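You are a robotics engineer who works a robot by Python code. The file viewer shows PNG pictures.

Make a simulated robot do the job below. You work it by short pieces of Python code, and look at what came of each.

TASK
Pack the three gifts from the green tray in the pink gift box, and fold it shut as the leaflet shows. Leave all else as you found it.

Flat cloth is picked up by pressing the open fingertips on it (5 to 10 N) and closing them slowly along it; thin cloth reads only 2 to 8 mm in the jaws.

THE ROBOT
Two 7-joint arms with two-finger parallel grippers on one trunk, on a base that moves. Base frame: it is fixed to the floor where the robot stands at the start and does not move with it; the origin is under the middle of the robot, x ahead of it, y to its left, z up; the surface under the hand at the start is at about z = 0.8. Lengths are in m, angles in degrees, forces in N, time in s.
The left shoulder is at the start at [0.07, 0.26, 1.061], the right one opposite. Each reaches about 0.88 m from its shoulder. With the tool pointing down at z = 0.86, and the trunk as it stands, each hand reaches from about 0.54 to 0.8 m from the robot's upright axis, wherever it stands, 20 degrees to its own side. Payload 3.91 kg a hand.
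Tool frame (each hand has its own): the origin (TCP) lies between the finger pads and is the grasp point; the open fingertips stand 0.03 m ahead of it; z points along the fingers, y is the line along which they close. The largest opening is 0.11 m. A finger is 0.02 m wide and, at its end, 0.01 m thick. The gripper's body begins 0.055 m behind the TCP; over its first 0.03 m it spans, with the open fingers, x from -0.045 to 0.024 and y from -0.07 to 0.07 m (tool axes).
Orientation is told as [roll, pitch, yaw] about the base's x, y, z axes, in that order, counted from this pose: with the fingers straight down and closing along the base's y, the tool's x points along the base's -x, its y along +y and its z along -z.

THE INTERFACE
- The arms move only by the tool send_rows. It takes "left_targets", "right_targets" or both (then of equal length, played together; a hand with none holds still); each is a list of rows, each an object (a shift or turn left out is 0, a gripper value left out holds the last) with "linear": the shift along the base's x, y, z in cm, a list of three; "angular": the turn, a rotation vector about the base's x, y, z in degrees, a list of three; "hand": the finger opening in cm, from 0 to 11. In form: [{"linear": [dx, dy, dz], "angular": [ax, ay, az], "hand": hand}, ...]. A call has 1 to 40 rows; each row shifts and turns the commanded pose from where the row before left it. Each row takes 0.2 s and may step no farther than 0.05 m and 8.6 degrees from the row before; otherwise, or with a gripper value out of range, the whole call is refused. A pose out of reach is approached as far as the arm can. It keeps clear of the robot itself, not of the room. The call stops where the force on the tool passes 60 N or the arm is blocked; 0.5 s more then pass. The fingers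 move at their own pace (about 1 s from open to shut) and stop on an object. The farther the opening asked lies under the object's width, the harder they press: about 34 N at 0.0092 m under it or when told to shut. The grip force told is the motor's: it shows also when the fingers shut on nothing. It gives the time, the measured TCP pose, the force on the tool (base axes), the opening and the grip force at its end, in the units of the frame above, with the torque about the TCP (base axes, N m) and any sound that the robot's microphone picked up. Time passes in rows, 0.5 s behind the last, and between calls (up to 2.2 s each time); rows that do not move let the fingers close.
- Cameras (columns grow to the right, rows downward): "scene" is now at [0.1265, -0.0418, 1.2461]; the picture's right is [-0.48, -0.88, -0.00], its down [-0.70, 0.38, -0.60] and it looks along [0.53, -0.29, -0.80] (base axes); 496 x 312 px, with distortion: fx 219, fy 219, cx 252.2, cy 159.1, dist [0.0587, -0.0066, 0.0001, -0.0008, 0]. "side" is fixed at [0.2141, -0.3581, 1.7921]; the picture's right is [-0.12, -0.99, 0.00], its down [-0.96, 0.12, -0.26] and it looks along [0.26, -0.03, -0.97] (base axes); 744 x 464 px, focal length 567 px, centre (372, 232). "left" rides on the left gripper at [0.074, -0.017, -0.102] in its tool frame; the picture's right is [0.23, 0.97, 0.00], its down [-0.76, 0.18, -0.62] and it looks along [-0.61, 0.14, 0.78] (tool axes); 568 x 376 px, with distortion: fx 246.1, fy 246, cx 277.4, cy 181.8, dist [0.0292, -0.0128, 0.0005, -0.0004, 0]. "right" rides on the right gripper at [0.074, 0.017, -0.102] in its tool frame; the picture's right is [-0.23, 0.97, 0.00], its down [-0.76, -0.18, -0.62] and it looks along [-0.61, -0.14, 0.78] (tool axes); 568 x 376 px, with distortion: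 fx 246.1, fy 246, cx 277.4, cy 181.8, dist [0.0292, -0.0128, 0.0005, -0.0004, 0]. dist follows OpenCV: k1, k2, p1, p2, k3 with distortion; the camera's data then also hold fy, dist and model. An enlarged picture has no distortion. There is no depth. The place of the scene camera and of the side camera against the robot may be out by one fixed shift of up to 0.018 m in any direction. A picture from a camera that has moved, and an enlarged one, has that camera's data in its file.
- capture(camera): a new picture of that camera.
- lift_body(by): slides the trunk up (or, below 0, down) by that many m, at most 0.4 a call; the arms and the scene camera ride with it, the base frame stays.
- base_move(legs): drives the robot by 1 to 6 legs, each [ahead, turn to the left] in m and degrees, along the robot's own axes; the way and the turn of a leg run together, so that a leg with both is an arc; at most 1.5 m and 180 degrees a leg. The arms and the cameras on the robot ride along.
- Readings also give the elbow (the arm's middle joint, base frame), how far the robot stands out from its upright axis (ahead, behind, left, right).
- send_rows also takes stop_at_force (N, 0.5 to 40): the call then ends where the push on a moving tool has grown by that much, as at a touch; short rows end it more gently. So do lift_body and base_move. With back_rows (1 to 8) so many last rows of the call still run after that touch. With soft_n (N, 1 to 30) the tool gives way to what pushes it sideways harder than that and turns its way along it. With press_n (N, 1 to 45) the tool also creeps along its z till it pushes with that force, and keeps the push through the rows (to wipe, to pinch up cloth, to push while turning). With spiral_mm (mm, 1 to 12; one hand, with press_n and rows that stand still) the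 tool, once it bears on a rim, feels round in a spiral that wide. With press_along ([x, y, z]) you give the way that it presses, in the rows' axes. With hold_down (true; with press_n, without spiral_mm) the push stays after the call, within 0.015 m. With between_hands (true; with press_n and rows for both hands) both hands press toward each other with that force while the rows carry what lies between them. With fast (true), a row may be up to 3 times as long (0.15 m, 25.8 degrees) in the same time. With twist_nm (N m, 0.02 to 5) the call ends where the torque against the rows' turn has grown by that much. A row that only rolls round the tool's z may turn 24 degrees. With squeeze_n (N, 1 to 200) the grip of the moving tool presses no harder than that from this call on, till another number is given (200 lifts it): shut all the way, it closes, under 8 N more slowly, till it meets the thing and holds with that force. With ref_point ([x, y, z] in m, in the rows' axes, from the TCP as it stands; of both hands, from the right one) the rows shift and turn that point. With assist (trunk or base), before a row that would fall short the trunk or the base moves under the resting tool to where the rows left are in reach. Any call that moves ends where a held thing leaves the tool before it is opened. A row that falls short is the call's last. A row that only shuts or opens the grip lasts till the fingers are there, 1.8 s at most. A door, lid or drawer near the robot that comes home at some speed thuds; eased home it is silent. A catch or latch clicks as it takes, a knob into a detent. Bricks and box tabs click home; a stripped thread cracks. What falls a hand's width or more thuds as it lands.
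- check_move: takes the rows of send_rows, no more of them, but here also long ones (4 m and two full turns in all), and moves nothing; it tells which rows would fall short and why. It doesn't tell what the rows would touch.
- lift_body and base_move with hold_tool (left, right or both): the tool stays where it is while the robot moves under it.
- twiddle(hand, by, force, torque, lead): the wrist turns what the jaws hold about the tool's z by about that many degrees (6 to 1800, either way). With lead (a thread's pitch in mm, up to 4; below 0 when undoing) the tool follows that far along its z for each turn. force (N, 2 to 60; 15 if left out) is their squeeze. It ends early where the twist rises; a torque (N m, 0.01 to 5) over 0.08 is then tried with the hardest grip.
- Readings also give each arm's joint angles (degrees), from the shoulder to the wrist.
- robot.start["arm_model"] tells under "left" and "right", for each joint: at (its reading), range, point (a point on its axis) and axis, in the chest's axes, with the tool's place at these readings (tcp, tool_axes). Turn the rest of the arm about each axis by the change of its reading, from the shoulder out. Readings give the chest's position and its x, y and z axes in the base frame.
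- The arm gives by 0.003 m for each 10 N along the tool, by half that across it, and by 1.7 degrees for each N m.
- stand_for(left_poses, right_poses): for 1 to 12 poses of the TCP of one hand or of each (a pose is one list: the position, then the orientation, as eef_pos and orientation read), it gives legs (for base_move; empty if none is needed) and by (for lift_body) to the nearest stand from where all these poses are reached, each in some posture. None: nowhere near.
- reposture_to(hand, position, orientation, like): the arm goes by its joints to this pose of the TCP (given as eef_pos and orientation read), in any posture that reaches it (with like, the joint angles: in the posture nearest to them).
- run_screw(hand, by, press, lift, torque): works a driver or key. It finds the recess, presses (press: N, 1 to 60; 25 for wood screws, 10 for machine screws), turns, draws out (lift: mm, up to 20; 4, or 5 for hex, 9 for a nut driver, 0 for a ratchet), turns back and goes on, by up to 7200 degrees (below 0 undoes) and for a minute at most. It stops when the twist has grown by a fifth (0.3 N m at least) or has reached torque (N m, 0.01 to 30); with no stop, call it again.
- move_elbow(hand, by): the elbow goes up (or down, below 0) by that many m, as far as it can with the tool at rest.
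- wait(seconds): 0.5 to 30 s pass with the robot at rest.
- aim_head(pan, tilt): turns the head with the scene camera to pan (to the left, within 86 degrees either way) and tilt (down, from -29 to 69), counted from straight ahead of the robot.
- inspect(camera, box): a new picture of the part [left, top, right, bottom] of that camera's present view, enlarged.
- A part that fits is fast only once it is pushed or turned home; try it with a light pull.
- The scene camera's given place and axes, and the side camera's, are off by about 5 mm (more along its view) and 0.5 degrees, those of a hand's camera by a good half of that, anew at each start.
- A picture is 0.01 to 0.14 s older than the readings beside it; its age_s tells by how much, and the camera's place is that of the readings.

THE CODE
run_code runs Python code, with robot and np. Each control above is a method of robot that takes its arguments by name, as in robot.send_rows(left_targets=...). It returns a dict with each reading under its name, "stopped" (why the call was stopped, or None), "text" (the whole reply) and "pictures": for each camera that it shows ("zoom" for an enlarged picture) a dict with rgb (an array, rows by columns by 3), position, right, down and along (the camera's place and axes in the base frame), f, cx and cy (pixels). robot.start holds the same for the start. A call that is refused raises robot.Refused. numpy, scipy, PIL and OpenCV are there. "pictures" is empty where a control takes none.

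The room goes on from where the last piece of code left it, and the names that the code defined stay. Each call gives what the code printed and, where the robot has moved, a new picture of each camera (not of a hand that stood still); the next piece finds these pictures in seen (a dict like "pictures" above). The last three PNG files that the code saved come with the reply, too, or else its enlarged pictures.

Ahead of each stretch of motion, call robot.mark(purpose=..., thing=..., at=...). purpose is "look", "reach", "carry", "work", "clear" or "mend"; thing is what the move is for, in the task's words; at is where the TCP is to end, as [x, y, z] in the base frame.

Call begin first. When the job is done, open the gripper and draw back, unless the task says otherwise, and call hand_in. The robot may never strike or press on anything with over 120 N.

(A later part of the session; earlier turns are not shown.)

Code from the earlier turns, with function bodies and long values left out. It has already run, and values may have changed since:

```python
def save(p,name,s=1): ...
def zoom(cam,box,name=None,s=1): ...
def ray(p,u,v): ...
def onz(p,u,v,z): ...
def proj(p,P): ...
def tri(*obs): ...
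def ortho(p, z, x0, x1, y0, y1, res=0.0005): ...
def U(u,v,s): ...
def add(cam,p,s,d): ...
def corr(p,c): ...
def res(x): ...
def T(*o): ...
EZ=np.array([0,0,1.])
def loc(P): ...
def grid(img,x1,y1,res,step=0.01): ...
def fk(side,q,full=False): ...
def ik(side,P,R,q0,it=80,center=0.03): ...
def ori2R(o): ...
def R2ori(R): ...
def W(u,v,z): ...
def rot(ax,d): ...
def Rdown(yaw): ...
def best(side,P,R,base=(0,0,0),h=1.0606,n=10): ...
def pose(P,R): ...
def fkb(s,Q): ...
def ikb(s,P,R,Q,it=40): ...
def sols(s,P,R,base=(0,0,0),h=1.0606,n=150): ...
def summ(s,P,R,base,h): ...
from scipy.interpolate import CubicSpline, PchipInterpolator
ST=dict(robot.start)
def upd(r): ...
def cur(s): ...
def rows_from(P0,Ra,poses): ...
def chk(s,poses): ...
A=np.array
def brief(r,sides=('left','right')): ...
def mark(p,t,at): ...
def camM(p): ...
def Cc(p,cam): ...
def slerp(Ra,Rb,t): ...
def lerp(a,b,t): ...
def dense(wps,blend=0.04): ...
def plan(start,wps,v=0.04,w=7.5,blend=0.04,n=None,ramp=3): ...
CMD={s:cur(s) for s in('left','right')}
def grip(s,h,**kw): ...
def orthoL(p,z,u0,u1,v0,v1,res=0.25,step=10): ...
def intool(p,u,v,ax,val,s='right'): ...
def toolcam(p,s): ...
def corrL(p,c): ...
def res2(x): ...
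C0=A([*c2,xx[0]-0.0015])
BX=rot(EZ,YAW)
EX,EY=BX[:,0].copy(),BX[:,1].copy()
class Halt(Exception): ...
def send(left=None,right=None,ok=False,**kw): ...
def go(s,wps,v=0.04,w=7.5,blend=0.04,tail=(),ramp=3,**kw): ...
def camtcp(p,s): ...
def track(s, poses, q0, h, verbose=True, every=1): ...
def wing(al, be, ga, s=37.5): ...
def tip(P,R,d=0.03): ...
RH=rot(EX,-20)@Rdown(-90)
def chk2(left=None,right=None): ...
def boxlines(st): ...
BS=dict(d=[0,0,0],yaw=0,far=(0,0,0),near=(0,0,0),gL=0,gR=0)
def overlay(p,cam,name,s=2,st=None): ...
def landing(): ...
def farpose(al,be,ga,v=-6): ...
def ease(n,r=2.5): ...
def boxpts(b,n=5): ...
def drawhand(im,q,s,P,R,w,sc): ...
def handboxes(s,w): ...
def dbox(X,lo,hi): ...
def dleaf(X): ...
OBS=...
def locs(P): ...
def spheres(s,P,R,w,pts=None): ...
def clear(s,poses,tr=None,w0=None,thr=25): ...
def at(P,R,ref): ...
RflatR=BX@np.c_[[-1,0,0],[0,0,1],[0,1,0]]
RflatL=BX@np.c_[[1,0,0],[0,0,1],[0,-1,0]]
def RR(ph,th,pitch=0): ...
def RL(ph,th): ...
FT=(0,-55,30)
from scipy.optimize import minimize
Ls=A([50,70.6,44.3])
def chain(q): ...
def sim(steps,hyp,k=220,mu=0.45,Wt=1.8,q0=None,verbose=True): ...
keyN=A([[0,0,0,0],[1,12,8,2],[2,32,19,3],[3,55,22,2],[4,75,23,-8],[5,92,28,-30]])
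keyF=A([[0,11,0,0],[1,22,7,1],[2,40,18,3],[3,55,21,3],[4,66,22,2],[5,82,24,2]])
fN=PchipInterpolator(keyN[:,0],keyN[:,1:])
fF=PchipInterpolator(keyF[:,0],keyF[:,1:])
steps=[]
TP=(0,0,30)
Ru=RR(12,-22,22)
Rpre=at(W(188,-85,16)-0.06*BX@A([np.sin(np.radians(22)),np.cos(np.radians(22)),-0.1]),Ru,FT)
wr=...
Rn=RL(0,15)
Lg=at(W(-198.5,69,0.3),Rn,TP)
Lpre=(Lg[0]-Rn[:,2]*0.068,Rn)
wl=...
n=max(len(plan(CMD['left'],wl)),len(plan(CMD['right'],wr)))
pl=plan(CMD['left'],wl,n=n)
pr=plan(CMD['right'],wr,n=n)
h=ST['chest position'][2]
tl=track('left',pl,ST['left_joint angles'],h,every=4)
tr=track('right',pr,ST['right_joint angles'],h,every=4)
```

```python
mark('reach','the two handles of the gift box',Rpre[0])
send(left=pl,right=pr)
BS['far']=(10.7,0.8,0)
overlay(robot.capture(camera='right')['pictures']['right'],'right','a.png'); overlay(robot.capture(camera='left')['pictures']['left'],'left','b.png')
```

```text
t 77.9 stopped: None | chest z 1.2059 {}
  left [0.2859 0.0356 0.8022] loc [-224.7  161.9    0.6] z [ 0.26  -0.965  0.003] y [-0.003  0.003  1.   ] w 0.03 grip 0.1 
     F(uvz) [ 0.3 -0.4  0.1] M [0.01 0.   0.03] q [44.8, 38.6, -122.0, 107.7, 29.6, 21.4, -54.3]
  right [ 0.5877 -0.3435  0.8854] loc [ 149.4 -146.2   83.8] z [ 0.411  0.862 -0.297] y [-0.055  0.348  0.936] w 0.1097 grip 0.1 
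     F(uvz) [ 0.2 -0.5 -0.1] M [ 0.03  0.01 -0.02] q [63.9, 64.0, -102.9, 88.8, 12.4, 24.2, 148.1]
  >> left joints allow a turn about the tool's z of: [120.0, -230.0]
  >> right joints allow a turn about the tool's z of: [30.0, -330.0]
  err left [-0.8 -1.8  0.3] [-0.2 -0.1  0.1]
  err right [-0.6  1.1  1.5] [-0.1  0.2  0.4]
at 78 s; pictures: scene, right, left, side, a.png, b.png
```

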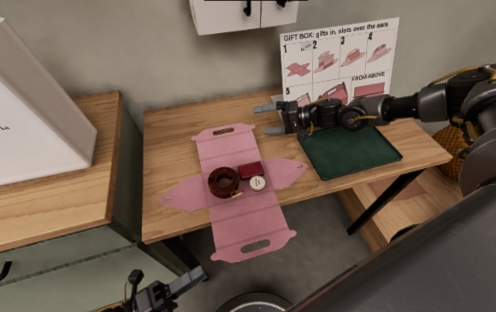

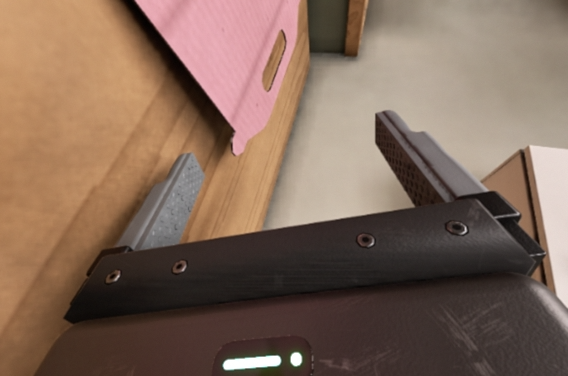

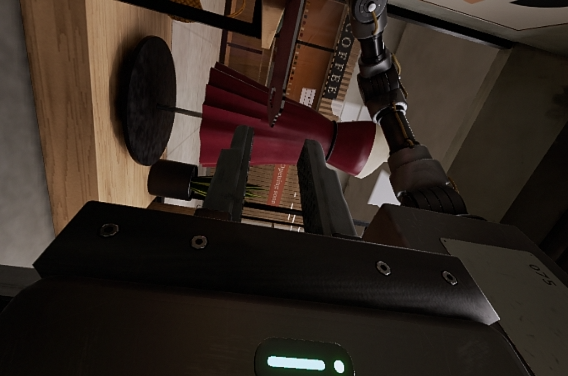

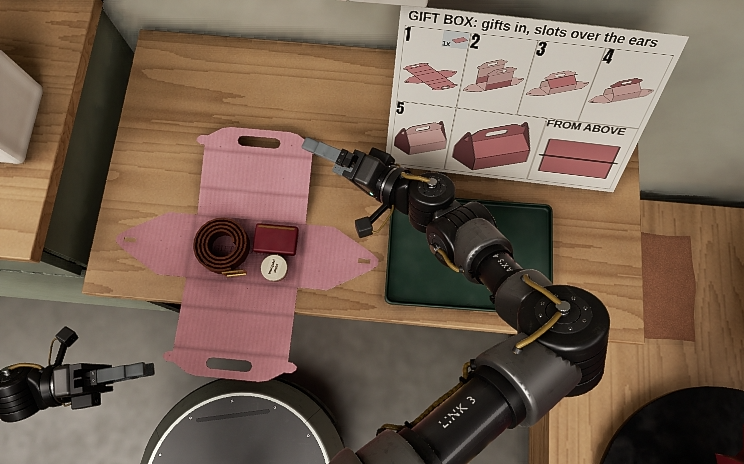

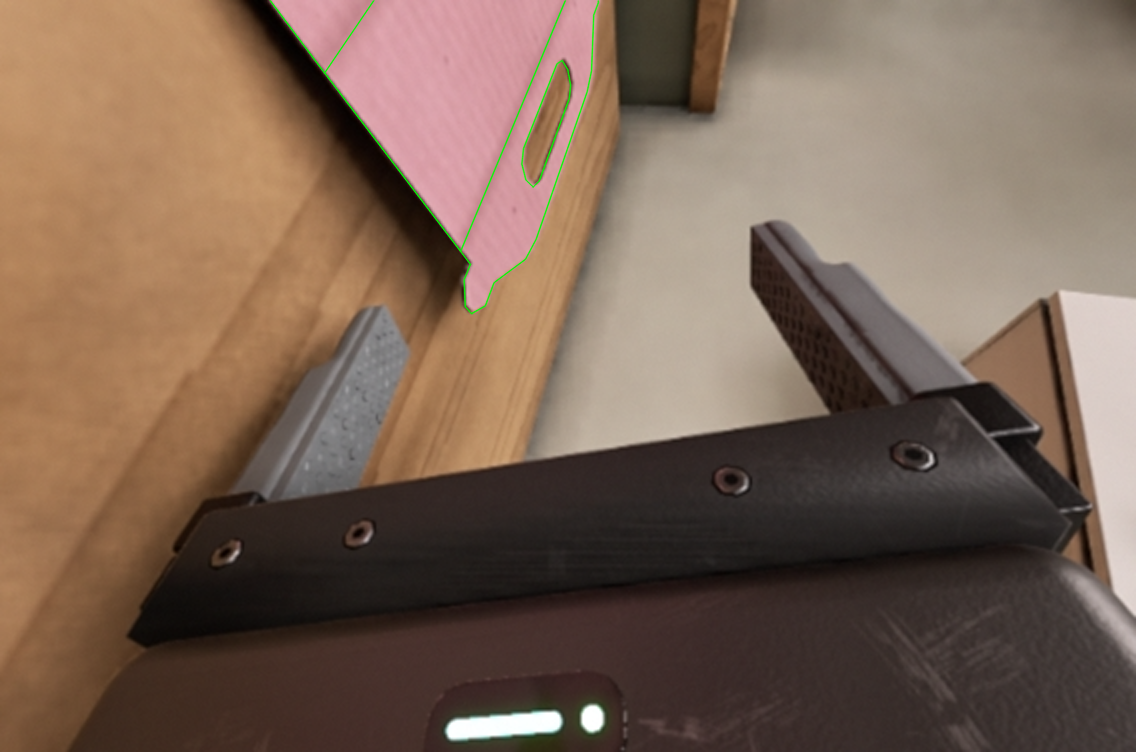

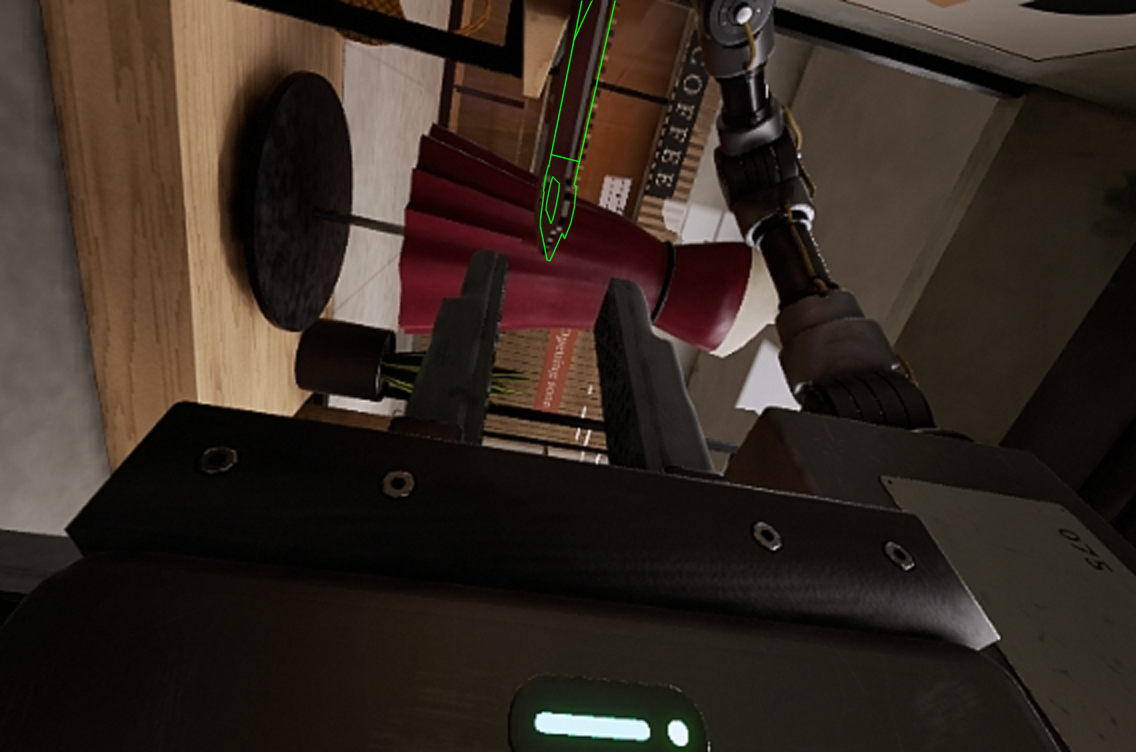

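```python
Rin=at(W(190,-85,15.5),Ru,FT)
Lg=at(W(-198.5,70,0.0),Rn,TP)
pl=plan(CMD['left'],[Lg+(2.0,)],n=8); pr=plan(CMD['right'],[at(W(178,-110,16),Ru,FT),Rin],n=8)
mark('reach','the two handles of the gift box',Lg[0])
send(left=pl+[pl[-1],pl[-1][:2]+(0,)],right=pr+[pr[-1]]*2)
overlay(zoom('right',[100,0,400,220]),'right','a.png'); overlay(zoom('side',[90,290,320,420]),'side','b.png',1.5)
```

```text
t 80.6 stopped: None | chest z 1.2062 {}
  left [ 0.29   -0.0295  0.8005] loc [-207.1   99.    -1.1] z [ 0.261 -0.965  0.002] y [-0.     0.002  1.   ] w 0.0015 grip 34.2 
     F(uvz) [ 0.2 -0.7  0. ] M [-0.01 -0.02  0.01] q [43.9, 29.7, -119.9, 105.1, 29.4, 14.6, -53.2]
  right [ 0.6252 -0.2957  0.8774] loc [176.1 -91.6  75.8] z [ 0.416  0.859 -0.298] y [-0.056  0.352  0.935] w 0.1097 grip 0.0 
     F(uvz) [-0.1 -0.3  0. ] M [-0.    0.01  0.  ] q [65.1, 56.4, -102.8, 85.4, 11.7, 19.9, 149.4]
  >> left_mean force: [-0.04, -0.13, -0.1]
  >> right_mean force: [0.13, 0.11, -0.16]
  >> left joints allow a turn about the tool's z of: [120.0, -240.0]
  >> right joints allow a turn about the tool's z of: [30.0, -340.0]
  err left [-0.9  0.1 -1.1] [-0.1 -0.   0.1]
  err right [1.7 0.  0. ] [-0.3  0.   0.1]
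at 81 s; pictures: scene, right, left, side, a.png, b.png
```

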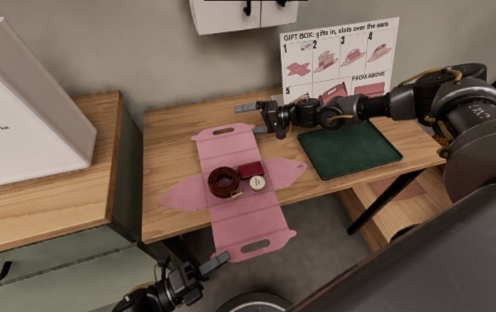

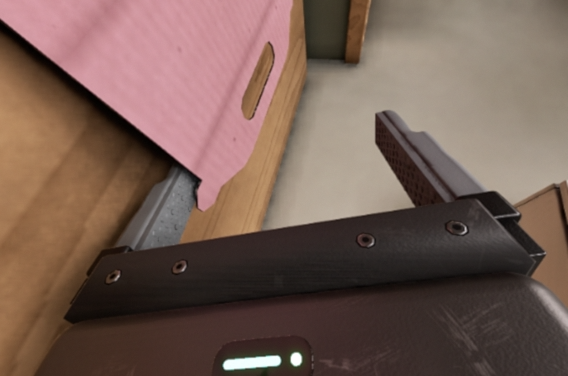

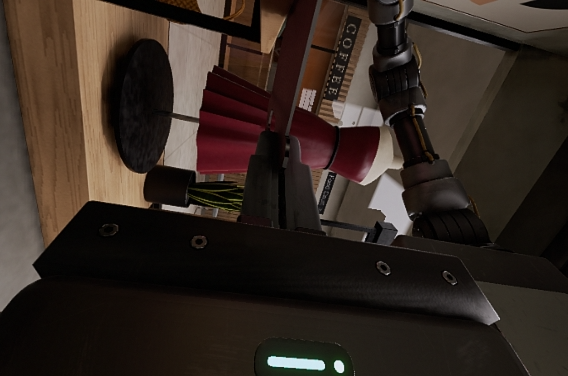

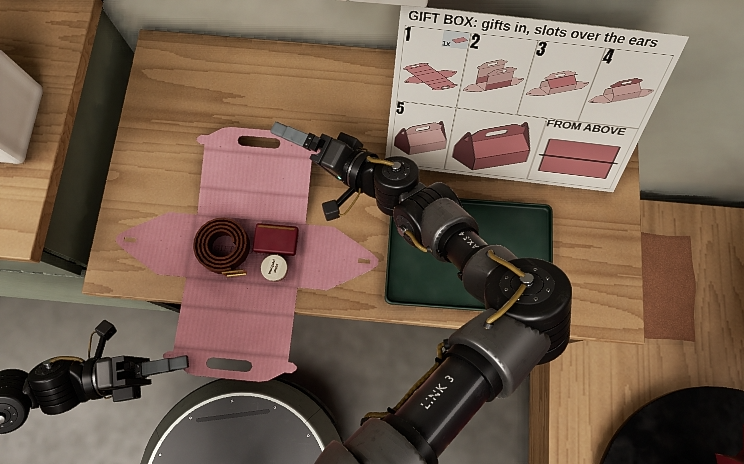

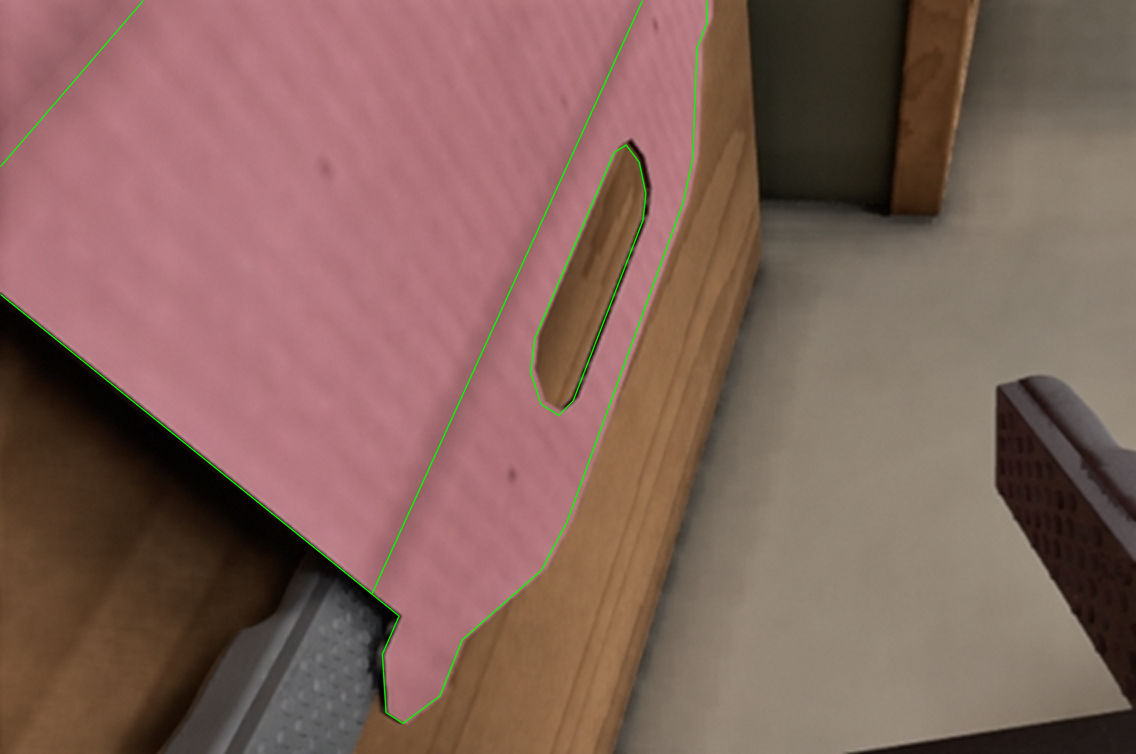

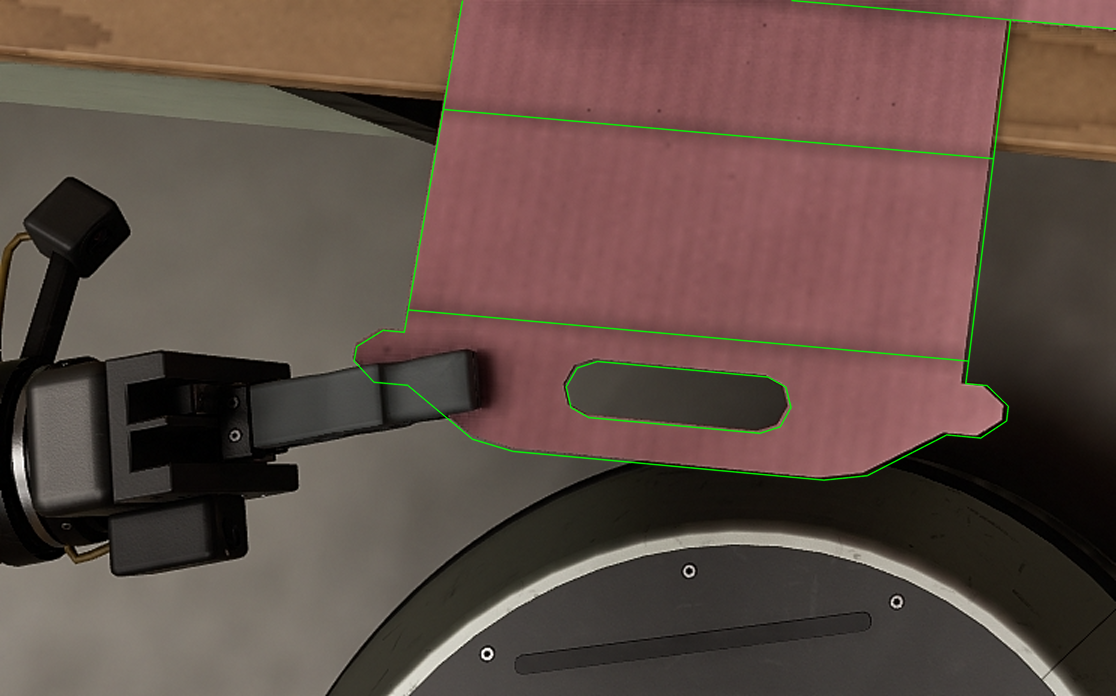

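```python
keyR=A([[0,-85,-22,22,12,13,10.5],[1,-78,-18,14,27,16,8],[2,-68,-8,5,50,15,4],[3,-56,8,0,54,13,3],[4,-45,22,0,53,12,5],[5,-35,35,0,56,10,6]])
fR=PchipInterpolator(keyR[:,0],keyR[:,1:])
def Rpose(t):
    v,th,pi_,ph,s,off=fR(t); u,z,p=wing(*fF(t),s); n=A([-np.sin(np.radians(p)),np.cos(np.radians(p))])
    return at(W(u-off*n[0],v,z-off*n[1]),RR(ph,th,pi_),FT)
def Lpose(al,be,ga,du=0):
    u,z,p=wing(al,be,ga,20); return at(W(-u+du,70,z-0.75),RL(p,15),TP)
print(loc(Rpose(0)[0]),loc(CMD['right'][0]),loc(Lpose(0,0,0)[0]),loc(CMD['left'][0]))
ts=ease(22,3.5)*3
pl=[Lpose(*fN(t)) for t in ts]; pr=[Rpose(t) for t in ts]
tl=track('left',pl,ST['left_joint angles'],h,every=4); clear('left',pl,tl)
tr=track('right',pr,ST['right_joint angles'],h,every=4); clear('right',pr,tr)
if chk2(pl,pr):
    mark('work','fold up the walls of the gift box',pr[-1][0])
    send(left=pl+[pl[-1]]*3,right=pr+[pr[-1]]*3)
    BS['far']=tuple(fF(3)); BS['near']=tuple(fN(3))
    overlay(robot.capture(camera='right')['pictures']['right'],'right','a.png'); overlay(robot.capture(camera='left')['pictures']['left'],'left','b.png'); overlay(zoom('side',[90,150,400,350]),'side','c.png',1.5)
```

```text
[175.6 -91.7  76.2] [174.4 -91.7  75.8] [-206.4   99.     0. ] [-206.3   99.     0. ]
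0 [-206.4   99.     1.5] e0.0000 m27 [  45.   30. -120.  106.   29.   14.  -52.] elb [-293.  546.  149.] wr [-286.  352.   17.]
4 [-204.4   99.    23.5] e0.0000 m26 [  48.   31. -120.  112.   27.    8.  -41.] elb [-282.  555.  166.] wr [-278.  355.   46.]
8 [-194.8   99.    56. ] e0.0000 m25 [  55.   32. -121.  118.   22.    1.  -23.] elb [-260.  565.  197.] wr [-257.  357.   89.]
12 [-170.1   99.    94.5] e0.0000 m22 [  66.   31. -121.  121.   16.   -3.    7.] elb [-223.  567.  249.] wr [-213.  358.  144.]
16 [-139.6   99.   121.1] e0.0000 m24 [  75.   29. -121.  119.   13.    1.   33.] elb [-195.  561.  297.] wr [-170.  357.  184.]
20 [-110.2   99.   136.1] e0.0000 m25 [  80.   27. -122.  115.   11.    7.   52.] elb [-179.  551.  327.] wr [-133.  355.  208.]
21 [-107.9   99.   137. ] e0.0000 m25 [  80.   27. -122.  114.   11.    8.   53.] elb [-178.  550.  329.] wr [-130.  355.  209.]
left close: {('blank', 'f+'): (-1.0, 0), ('blank', 'F+'): (-0.9, 0), ('blank', 'f-'): (-3.0, 2), ('blank', 'F-'): (-3.0, 1)}
0 [175.  -91.8  77.3] e0.0000 m25 [ 61.  57. -97.  85.   9.  20. 147.] elb [-114. -423.  289.] wr [  43. -305.  162.]
4 [165.1 -92.6  92.6] e0.0000 m30 [ 59.  58. -97.  86.  17.  24. 141.] elb [-121. -428.  283.] wr [  31. -312.  148.]
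8 [143.6 -93.2 113.3] e0.0000 m40 [ 57.  58. -97.  86.  25.  31. 132.] elb [-129. -433.  278.] wr [  18. -319.  135.]
12 [107.  -93.4 133.4] e0.0000 m49 [ 56.  60. -97.  88.  29.  42. 116.] elb [-136. -440.  280.] wr [   8. -327.  135.]
16 [ 83.5 -90.9 147.6] e0.0000 m48 [ 61.  62. -98.  91.  18.  48. 107.] elb [-134. -448.  301.] wr [  18. -330.  168.]
20 [ 68.2 -86.2 157.4] e0.0000 m48 [ 67.  63. -99.  93.   4.  50. 100.] elb [-129. -450.  323.] wr [  32. -325.  208.]
21 [ 67.1 -85.7 158.1] e0.0000 m47 [ 68.  63. -99.  93.   3.  50. 100.] elb [-128. -450.  325.] wr [  33. -324.  212.]
right close: {('table', 'body'): (20.9, 0), ('table', 'f-'): (5.5, 0), ('table', 'F-'): (9.3, 0), ('blank', 'f-'): (-17.5, 1), ('blank', 'F-'): (-10.9, 0)}
every row is in reach
t 85.7 stopped: None | chest z 1.2062 {}
  left [ 0.3849 -0.0505  0.9387] loc [-109.9   98.2  137.1] z [ 0.048 -0.965 -0.259] y [ 0.981 -0.004  0.195] w 0.0015 grip 33.8 
     F(uvz) [-2.   0.6  2.8] M [ 0.25 -0.02 -0.02] q [73.3, 29.6, -109.5, 114.5, -0.7, 7.7, 50.2]
  right [ 0.5206 -0.2678  0.9599] loc [ 68.  -86.1 158.3] z [-0.085  0.99  -0.117] y [-0.808  0.     0.589] w 0.1101 grip 0.5 
     F(uvz) [0.2 0.1 0.4] M [-0.04  0.01 -0.01] q [78.1, 61.3, -116.5, 93.0, 17.0, 49.6, 106.4]
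  >> left_mean force: [-1.32, 1.47, 2.88]
  >> right_mean force: [0.91, -0.37, -0.66]
  >> left joints allow a turn about the tool's z of: [230.0, -120.0]
  >> right joints allow a turn about the tool's z of: [70.0, -290.0]
  err left [-2.1 -0.7  0.1] [ 0.3 -0.2 -0.2]
  err right [ 0.8 -0.4  0.2] [-0.2  0.1  0.2]
at 86 s; pictures: scene, right, left, side, a.png, b.png, c.png
```

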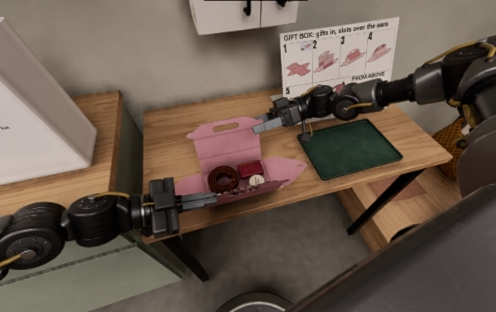

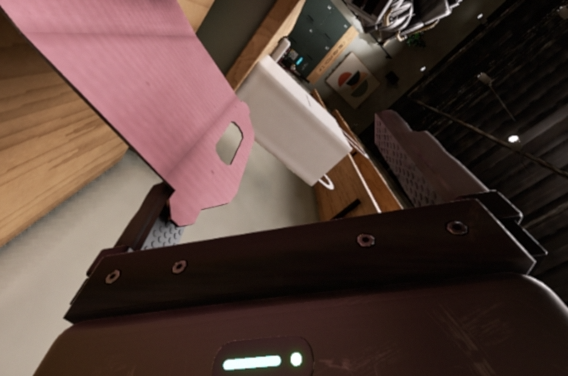

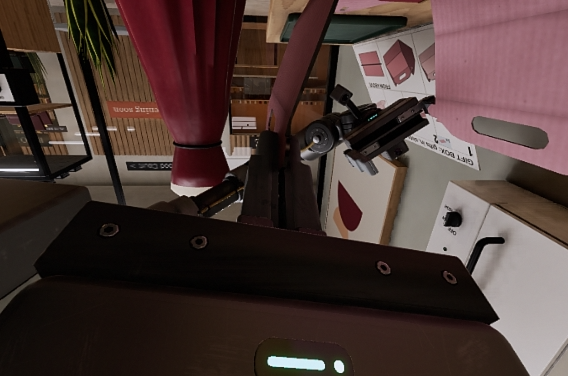

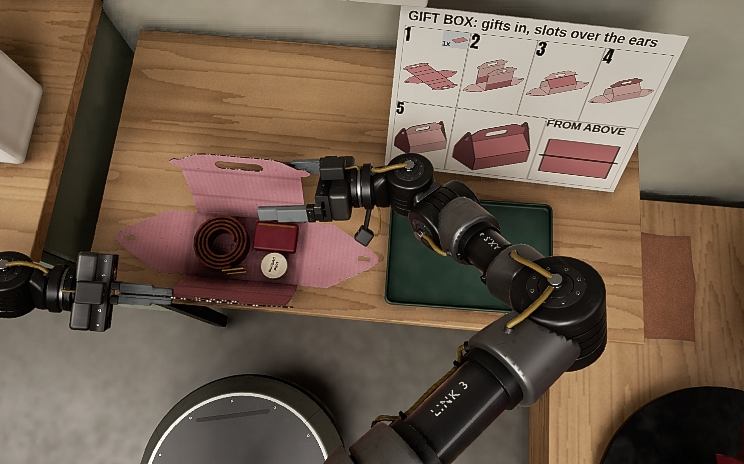

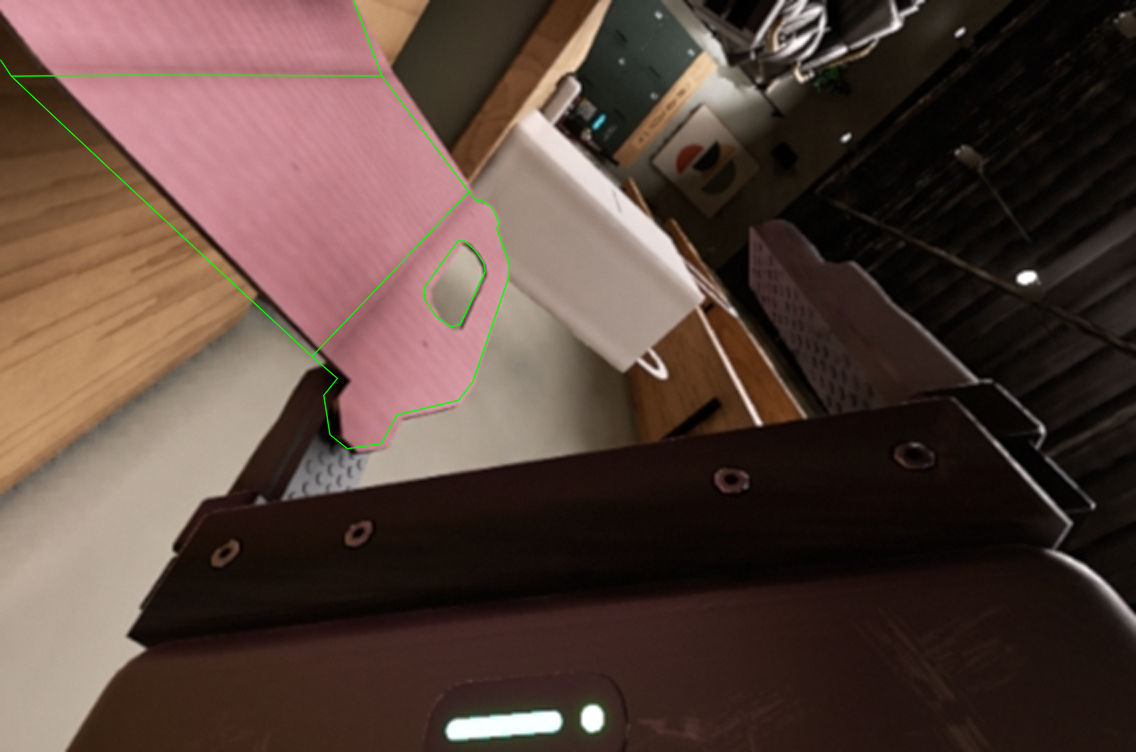

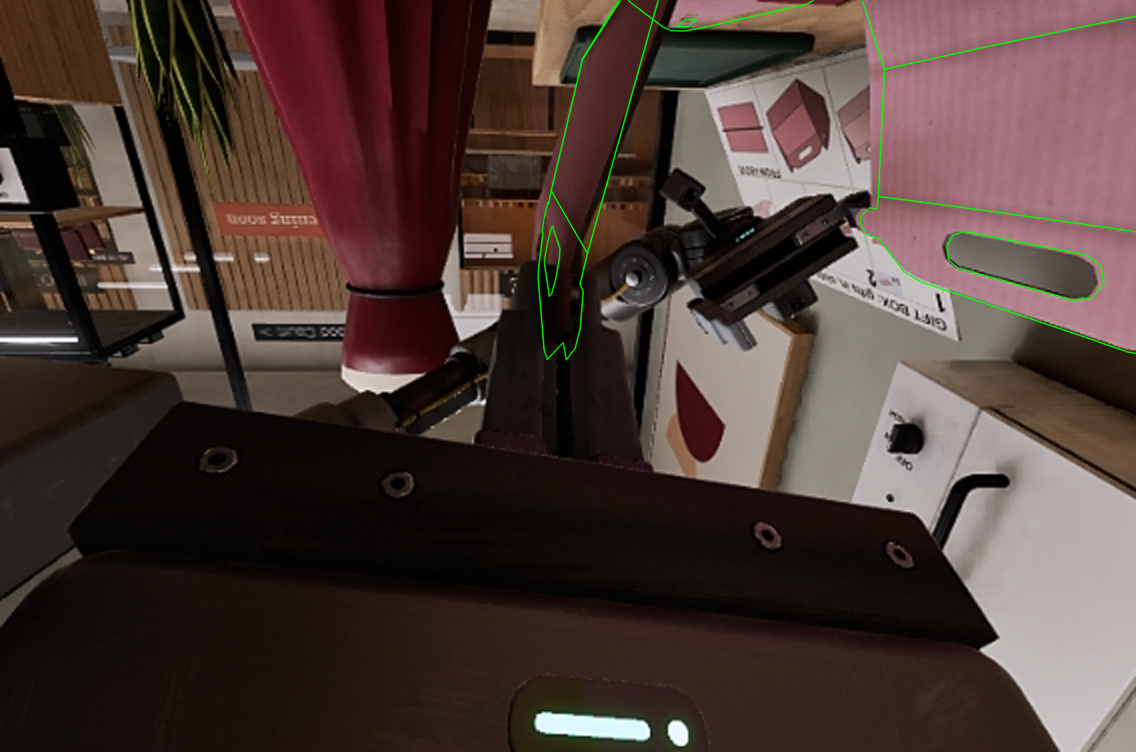

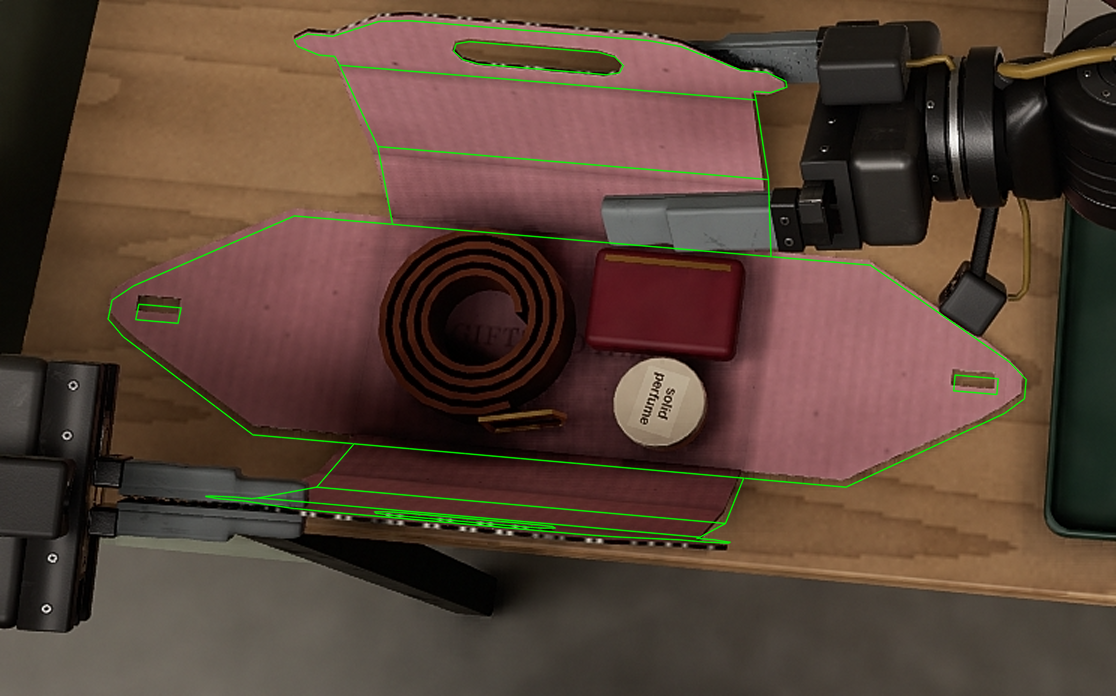

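```python
ts=3+ease(16,3)*2
pl=[Lpose(*fN(t),du=2*(t-3)) for t in ts]; pr=[(Rpose(t)[0]+EX*0.001*(t-3),Rpose(t)[1]) for t in ts]
# clearance of the right hand from the near wing, and of the left hand from the far wing and gifts
def wingpts(sg,ang,du=0):
    st=dict(BS); st['d']=[du,0,0]; st['far']=st['near']=ang; L=boxlines(st)[:3] if sg>0 else boxlines(st)[4:7]
    return locs(np.vstack([np.linspace(a,b,25) for l in L for a,b in zip(l,l[1:])]))
def dhand(s,p,w,X,skip=()):
    Y=(C0+X@BX.T/1000-p[0])@p[1]*1000
    return min((round(float(dbox(Y,[a[0] for a in b],[a[1] for a in b]).min()),1),k) for k,b in handboxes(s,w).items() if k not in skip)
for t,a,b in list(zip(ts,pl,pr))[1::2]: print(round(t,2),dhand('right',b,11,wingpts(-1,fN(t),2)),dhand('right',b,11,wingpts(1,fF(t),2),('f-','F-')),dhand('left',a,0.2,wingpts(1,fF(t),2)))
del OBS['blank']
tl=track('left',pl,ST['left_joint angles'],h,verbose=False); clear('left',pl,tl)
tr=track('right',pr,ST['right_joint angles'],h,verbose=False); clear('right',pr,tr)
if chk2(pl,pr):
    mark('work','fold up the walls of the gift box',pr[-1][0])
    send(left=pl+[pl[-1]]*3,right=pr+[pr[-1]]*3)
    BS['far']=(89,12,2); BS['near']=tuple(fN(5)); BS['d']=[3,0,0]
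    pR=robot.capture(camera='right')['pictures']['right']; pL=robot.capture(camera='left')['pictures']['left']; pS=zoom('side',[90,150,400,350])
    overlay(pR,'right','a.png'); overlay(pL,'left','b.png'); overlay(pS,'side','c.png',1.5)
```

```text
3.14 (106.8, 'f+') (24.7, 'body') (147.3, 'body')
3.43 (86.9, 'f+') (22.2, 'body') (127.0, 'body')
3.71 (69.7, 'f+') (20.4, 'body') (108.1, 'body')
4.0 (53.4, 'f+') (19.1, 'body') (88.7, 'body')
4.29 (39.0, 'f+') (19.1, 'body') (68.8, 'body')
4.57 (28.0, 'f+') (21.6, 'body') (51.3, 'body')
4.86 (31.5, 'f+') (25.0, 'body') (41.1, 'body')
5.0 (38.6, 'f+') (26.9, 'body') (38.8, 'F+')
left close: {}
right close: {}
every row is in reach
t 89.6 stopped: None | chest z 1.2062 {}
  left [ 0.4763 -0.0707  0.9455] loc [-16.3  97.5 143.9] z [-0.002 -0.965 -0.262] y [ 1.    -0.002 -0.001] w 0.0012 grip 33.9 
     F(uvz) [ 1.4  0.1 10.4] M [ 0.18  0.06 -0.11] q [76.2, 23.0, -105.7, 94.3, -4.4, 25.1, 66.0]
  right [ 0.4733 -0.2302  0.9773] loc [ 13.9 -59.2 175.7] z [-0.316  0.819 -0.478] y [-0.831  0.004  0.556] w 0.1101 grip 0.3 
     F(uvz) [ 1.2 -0.   0.2] M [ 0.01 -0.03 -0.04] q [98.5, 57.6, -122.5, 104.5, -18.2, 44.1, 94.4]
  >> left_mean force: [1.06, -0.21, 10.65]
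  >> right_mean force: [0.37, -0.15, -0.06]
  >> left joints allow a turn about the tool's z of: [250.0, -130.0]
  >> right joints allow a turn about the tool's z of: [80.0, -270.0]
  err left [ 0.6 -1.5  5.1] [ 0.2  0.1 -0.1]
  err right [-0.2  0.4  1.2] [-0.1 -0.2 -0.2]
at 90 s; pictures: scene, right, left, side, a.png, b.png, c.png
```

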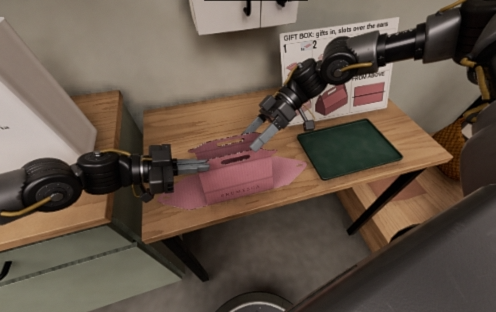

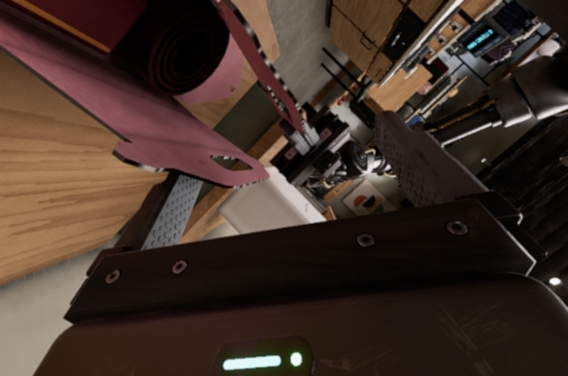

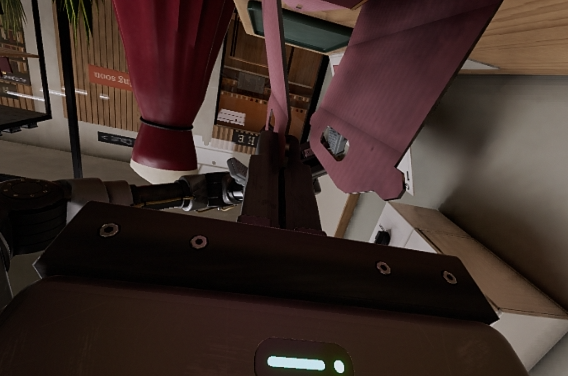

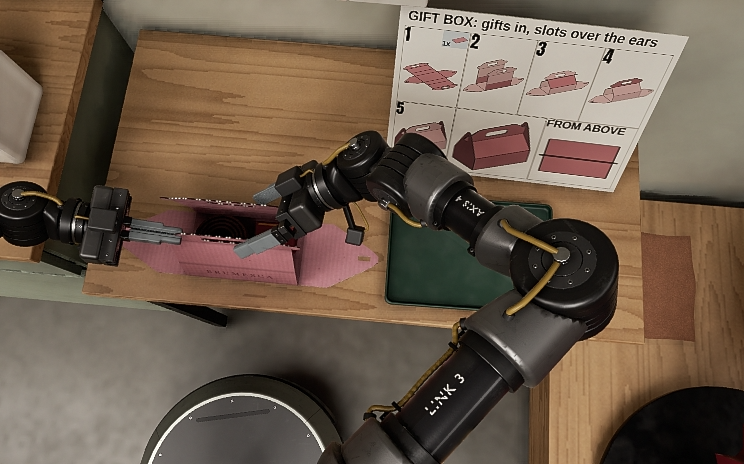

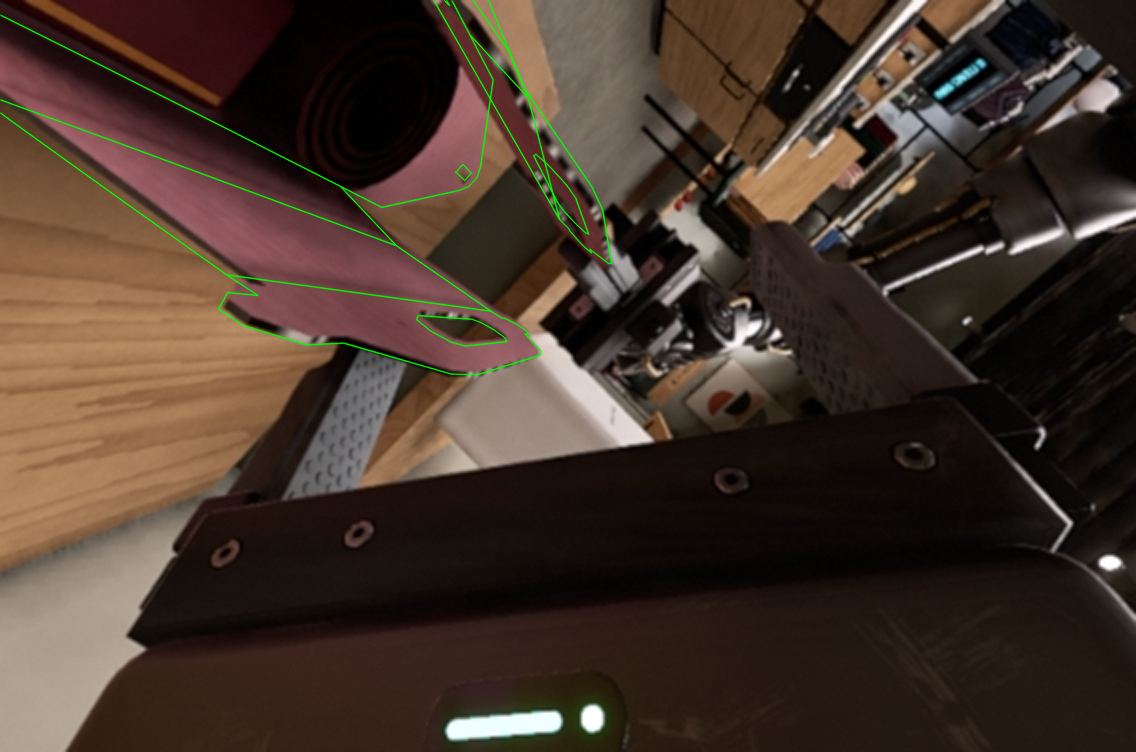

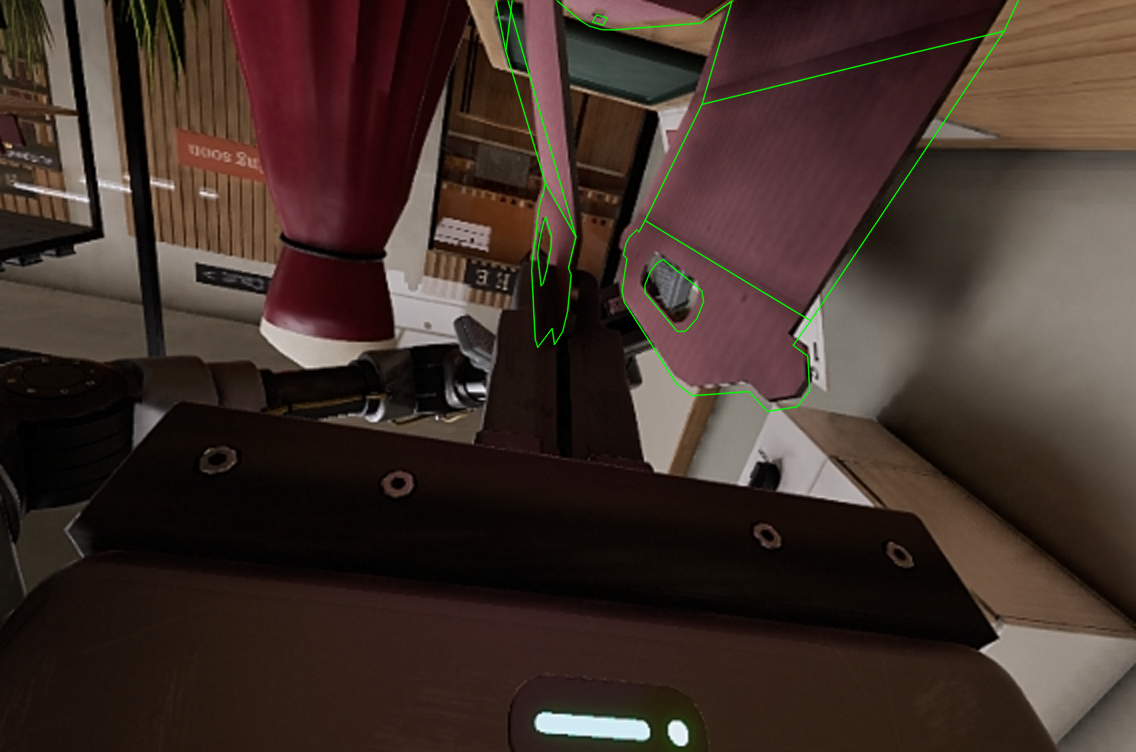

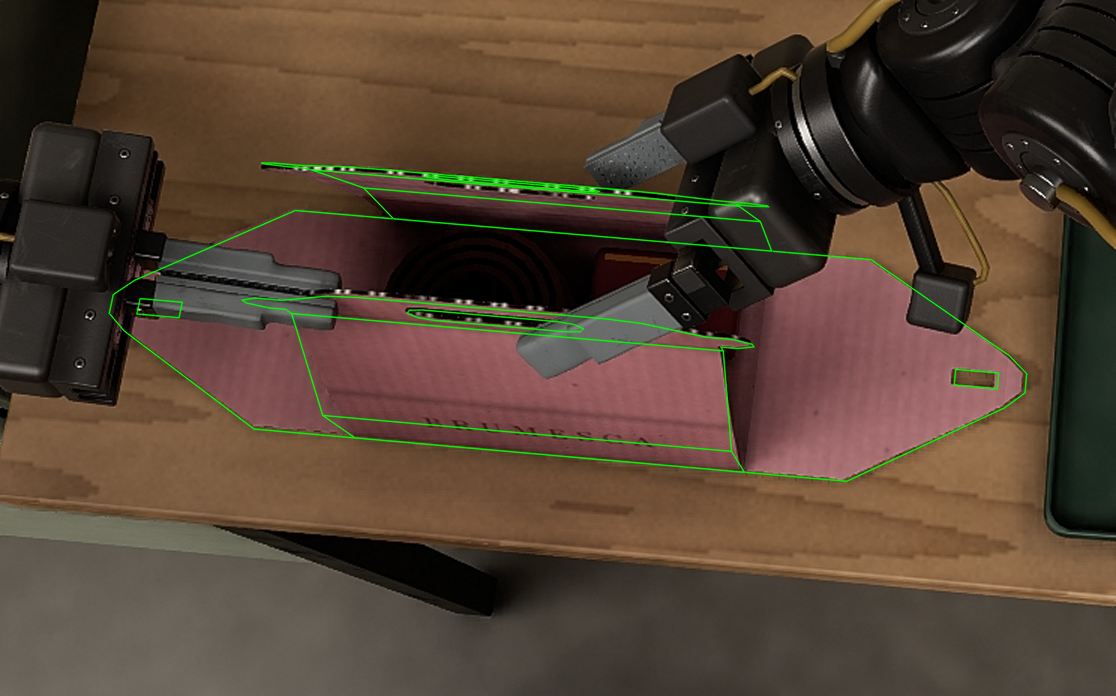

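```python
BS['near']=(102,11,-23); BS['far']=(91,9,2); BS['d']=[3.3,0,0]
overlay(pL,'left','b.png')
Pf=loc(CMD['right'][0]+CMD['right'][1]@A(FT)/1000); print(Pf)
es=ease(14,3); pr=[]
for e in es:
    w=11-6.4*np.clip((e-0.45)/0.55,0,1); e2_=min(1,e/0.85)
    P=Pf+(A([22,-10,117.5])-Pf)*A([np.clip((e-0.05)/0.95,0,1),e2_,e])
    pr.append(at(W(*P),RR(56+34*e2_,35+20*e2_),(0,-w*5,30))+(w,))
pl=plan(CMD['left'],[(CMD['left'][0]+BX@A([1,-1,4.0])/1000,CMD['left'][1])],n=4); pl+=[pl[-1]]*10
for b in pr[1::2]: print(round(b[2],1),dhand('right',b,b[2],wingpts(-1,BS['near'],3.3)),dhand('right',b,b[2],wingpts(1,(97,9,2),3.3),('f-','F-')))
if chk2(pl,pr):
    mark('work','bring the two handles of the gift box together',pr[-1][0])
    send(left=pl+[pl[-1]]*2,right=pr+[pr[-1]]*2)
    BS['far']=(102,10,2)
    pR=robot.capture(camera='right')['pictures']['right']; pL=robot.capture(camera='left')['pictures']['left']; pS=zoom('side',[90,150,400,350])
    overlay(pR,'right','a.png'); overlay(pL,'left','b.png'); overlay(pS,'side','c.png',1.5)
```

```text
[ 50.1 -35.  129.5]
11.0 (37.7, 'f+') (31.7, 'body')
11.0 (41.1, 'f+') (29.3, 'body')
11.0 (40.9, 'body') (28.1, 'body')
9.4 (32.6, 'body') (24.5, 'body')
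7.5 (25.0, 'body') (21.2, 'body')
5.6 (14.5, 'F+') (18.9, 'body')
4.6 (7.3, 'F+') (18.1, 'body')
every row is in reach
t 93.2 stopped: None | chest z 1.2065 {}
  left [ 0.476  -0.0711  0.9458] loc [-16.5  97.  144.2] z [-0.004 -0.965 -0.264] y [ 1.    -0.003 -0.006] w 0.0012 grip 33.5 
     F(uvz) [-1.   2.9  3.7] M [ 0.14  0.15 -0.11] q [76.1, 22.9, -105.6, 94.4, -4.7, 25.1, 66.2]
  right [ 0.4649 -0.1965  0.9449] loc [ -1.3 -27.9 143.3] z [ 0.001  0.572 -0.82 ] y [-1.     0.004  0.001] w 0.0466 grip 1.0 
     F(uvz) [ 1.  -0.8  0.9] M [-0.03 -0.06 -0.05] q [104.6, 50.1, -122.5, 122.2, -32.7, 2.7, 80.9]
  >> left_mean force: [-0.09, 1.67, 3.99]
  >> right_mean force: [1.12, -0.54, -0.22]
  >> left joints allow a turn about the tool's z of: [250.0, -130.0]
  >> right joints allow a turn about the tool's z of: [90.0, -250.0]
  err left [-0.6 -1.   1.4] [ 0.3  0.3 -0.2]
  err right [-0.3 -0.7  1.3] [-0.1  0.1 -0.2]
at 93 s; pictures: scene, right, side, a.png, b.png, c.png
```

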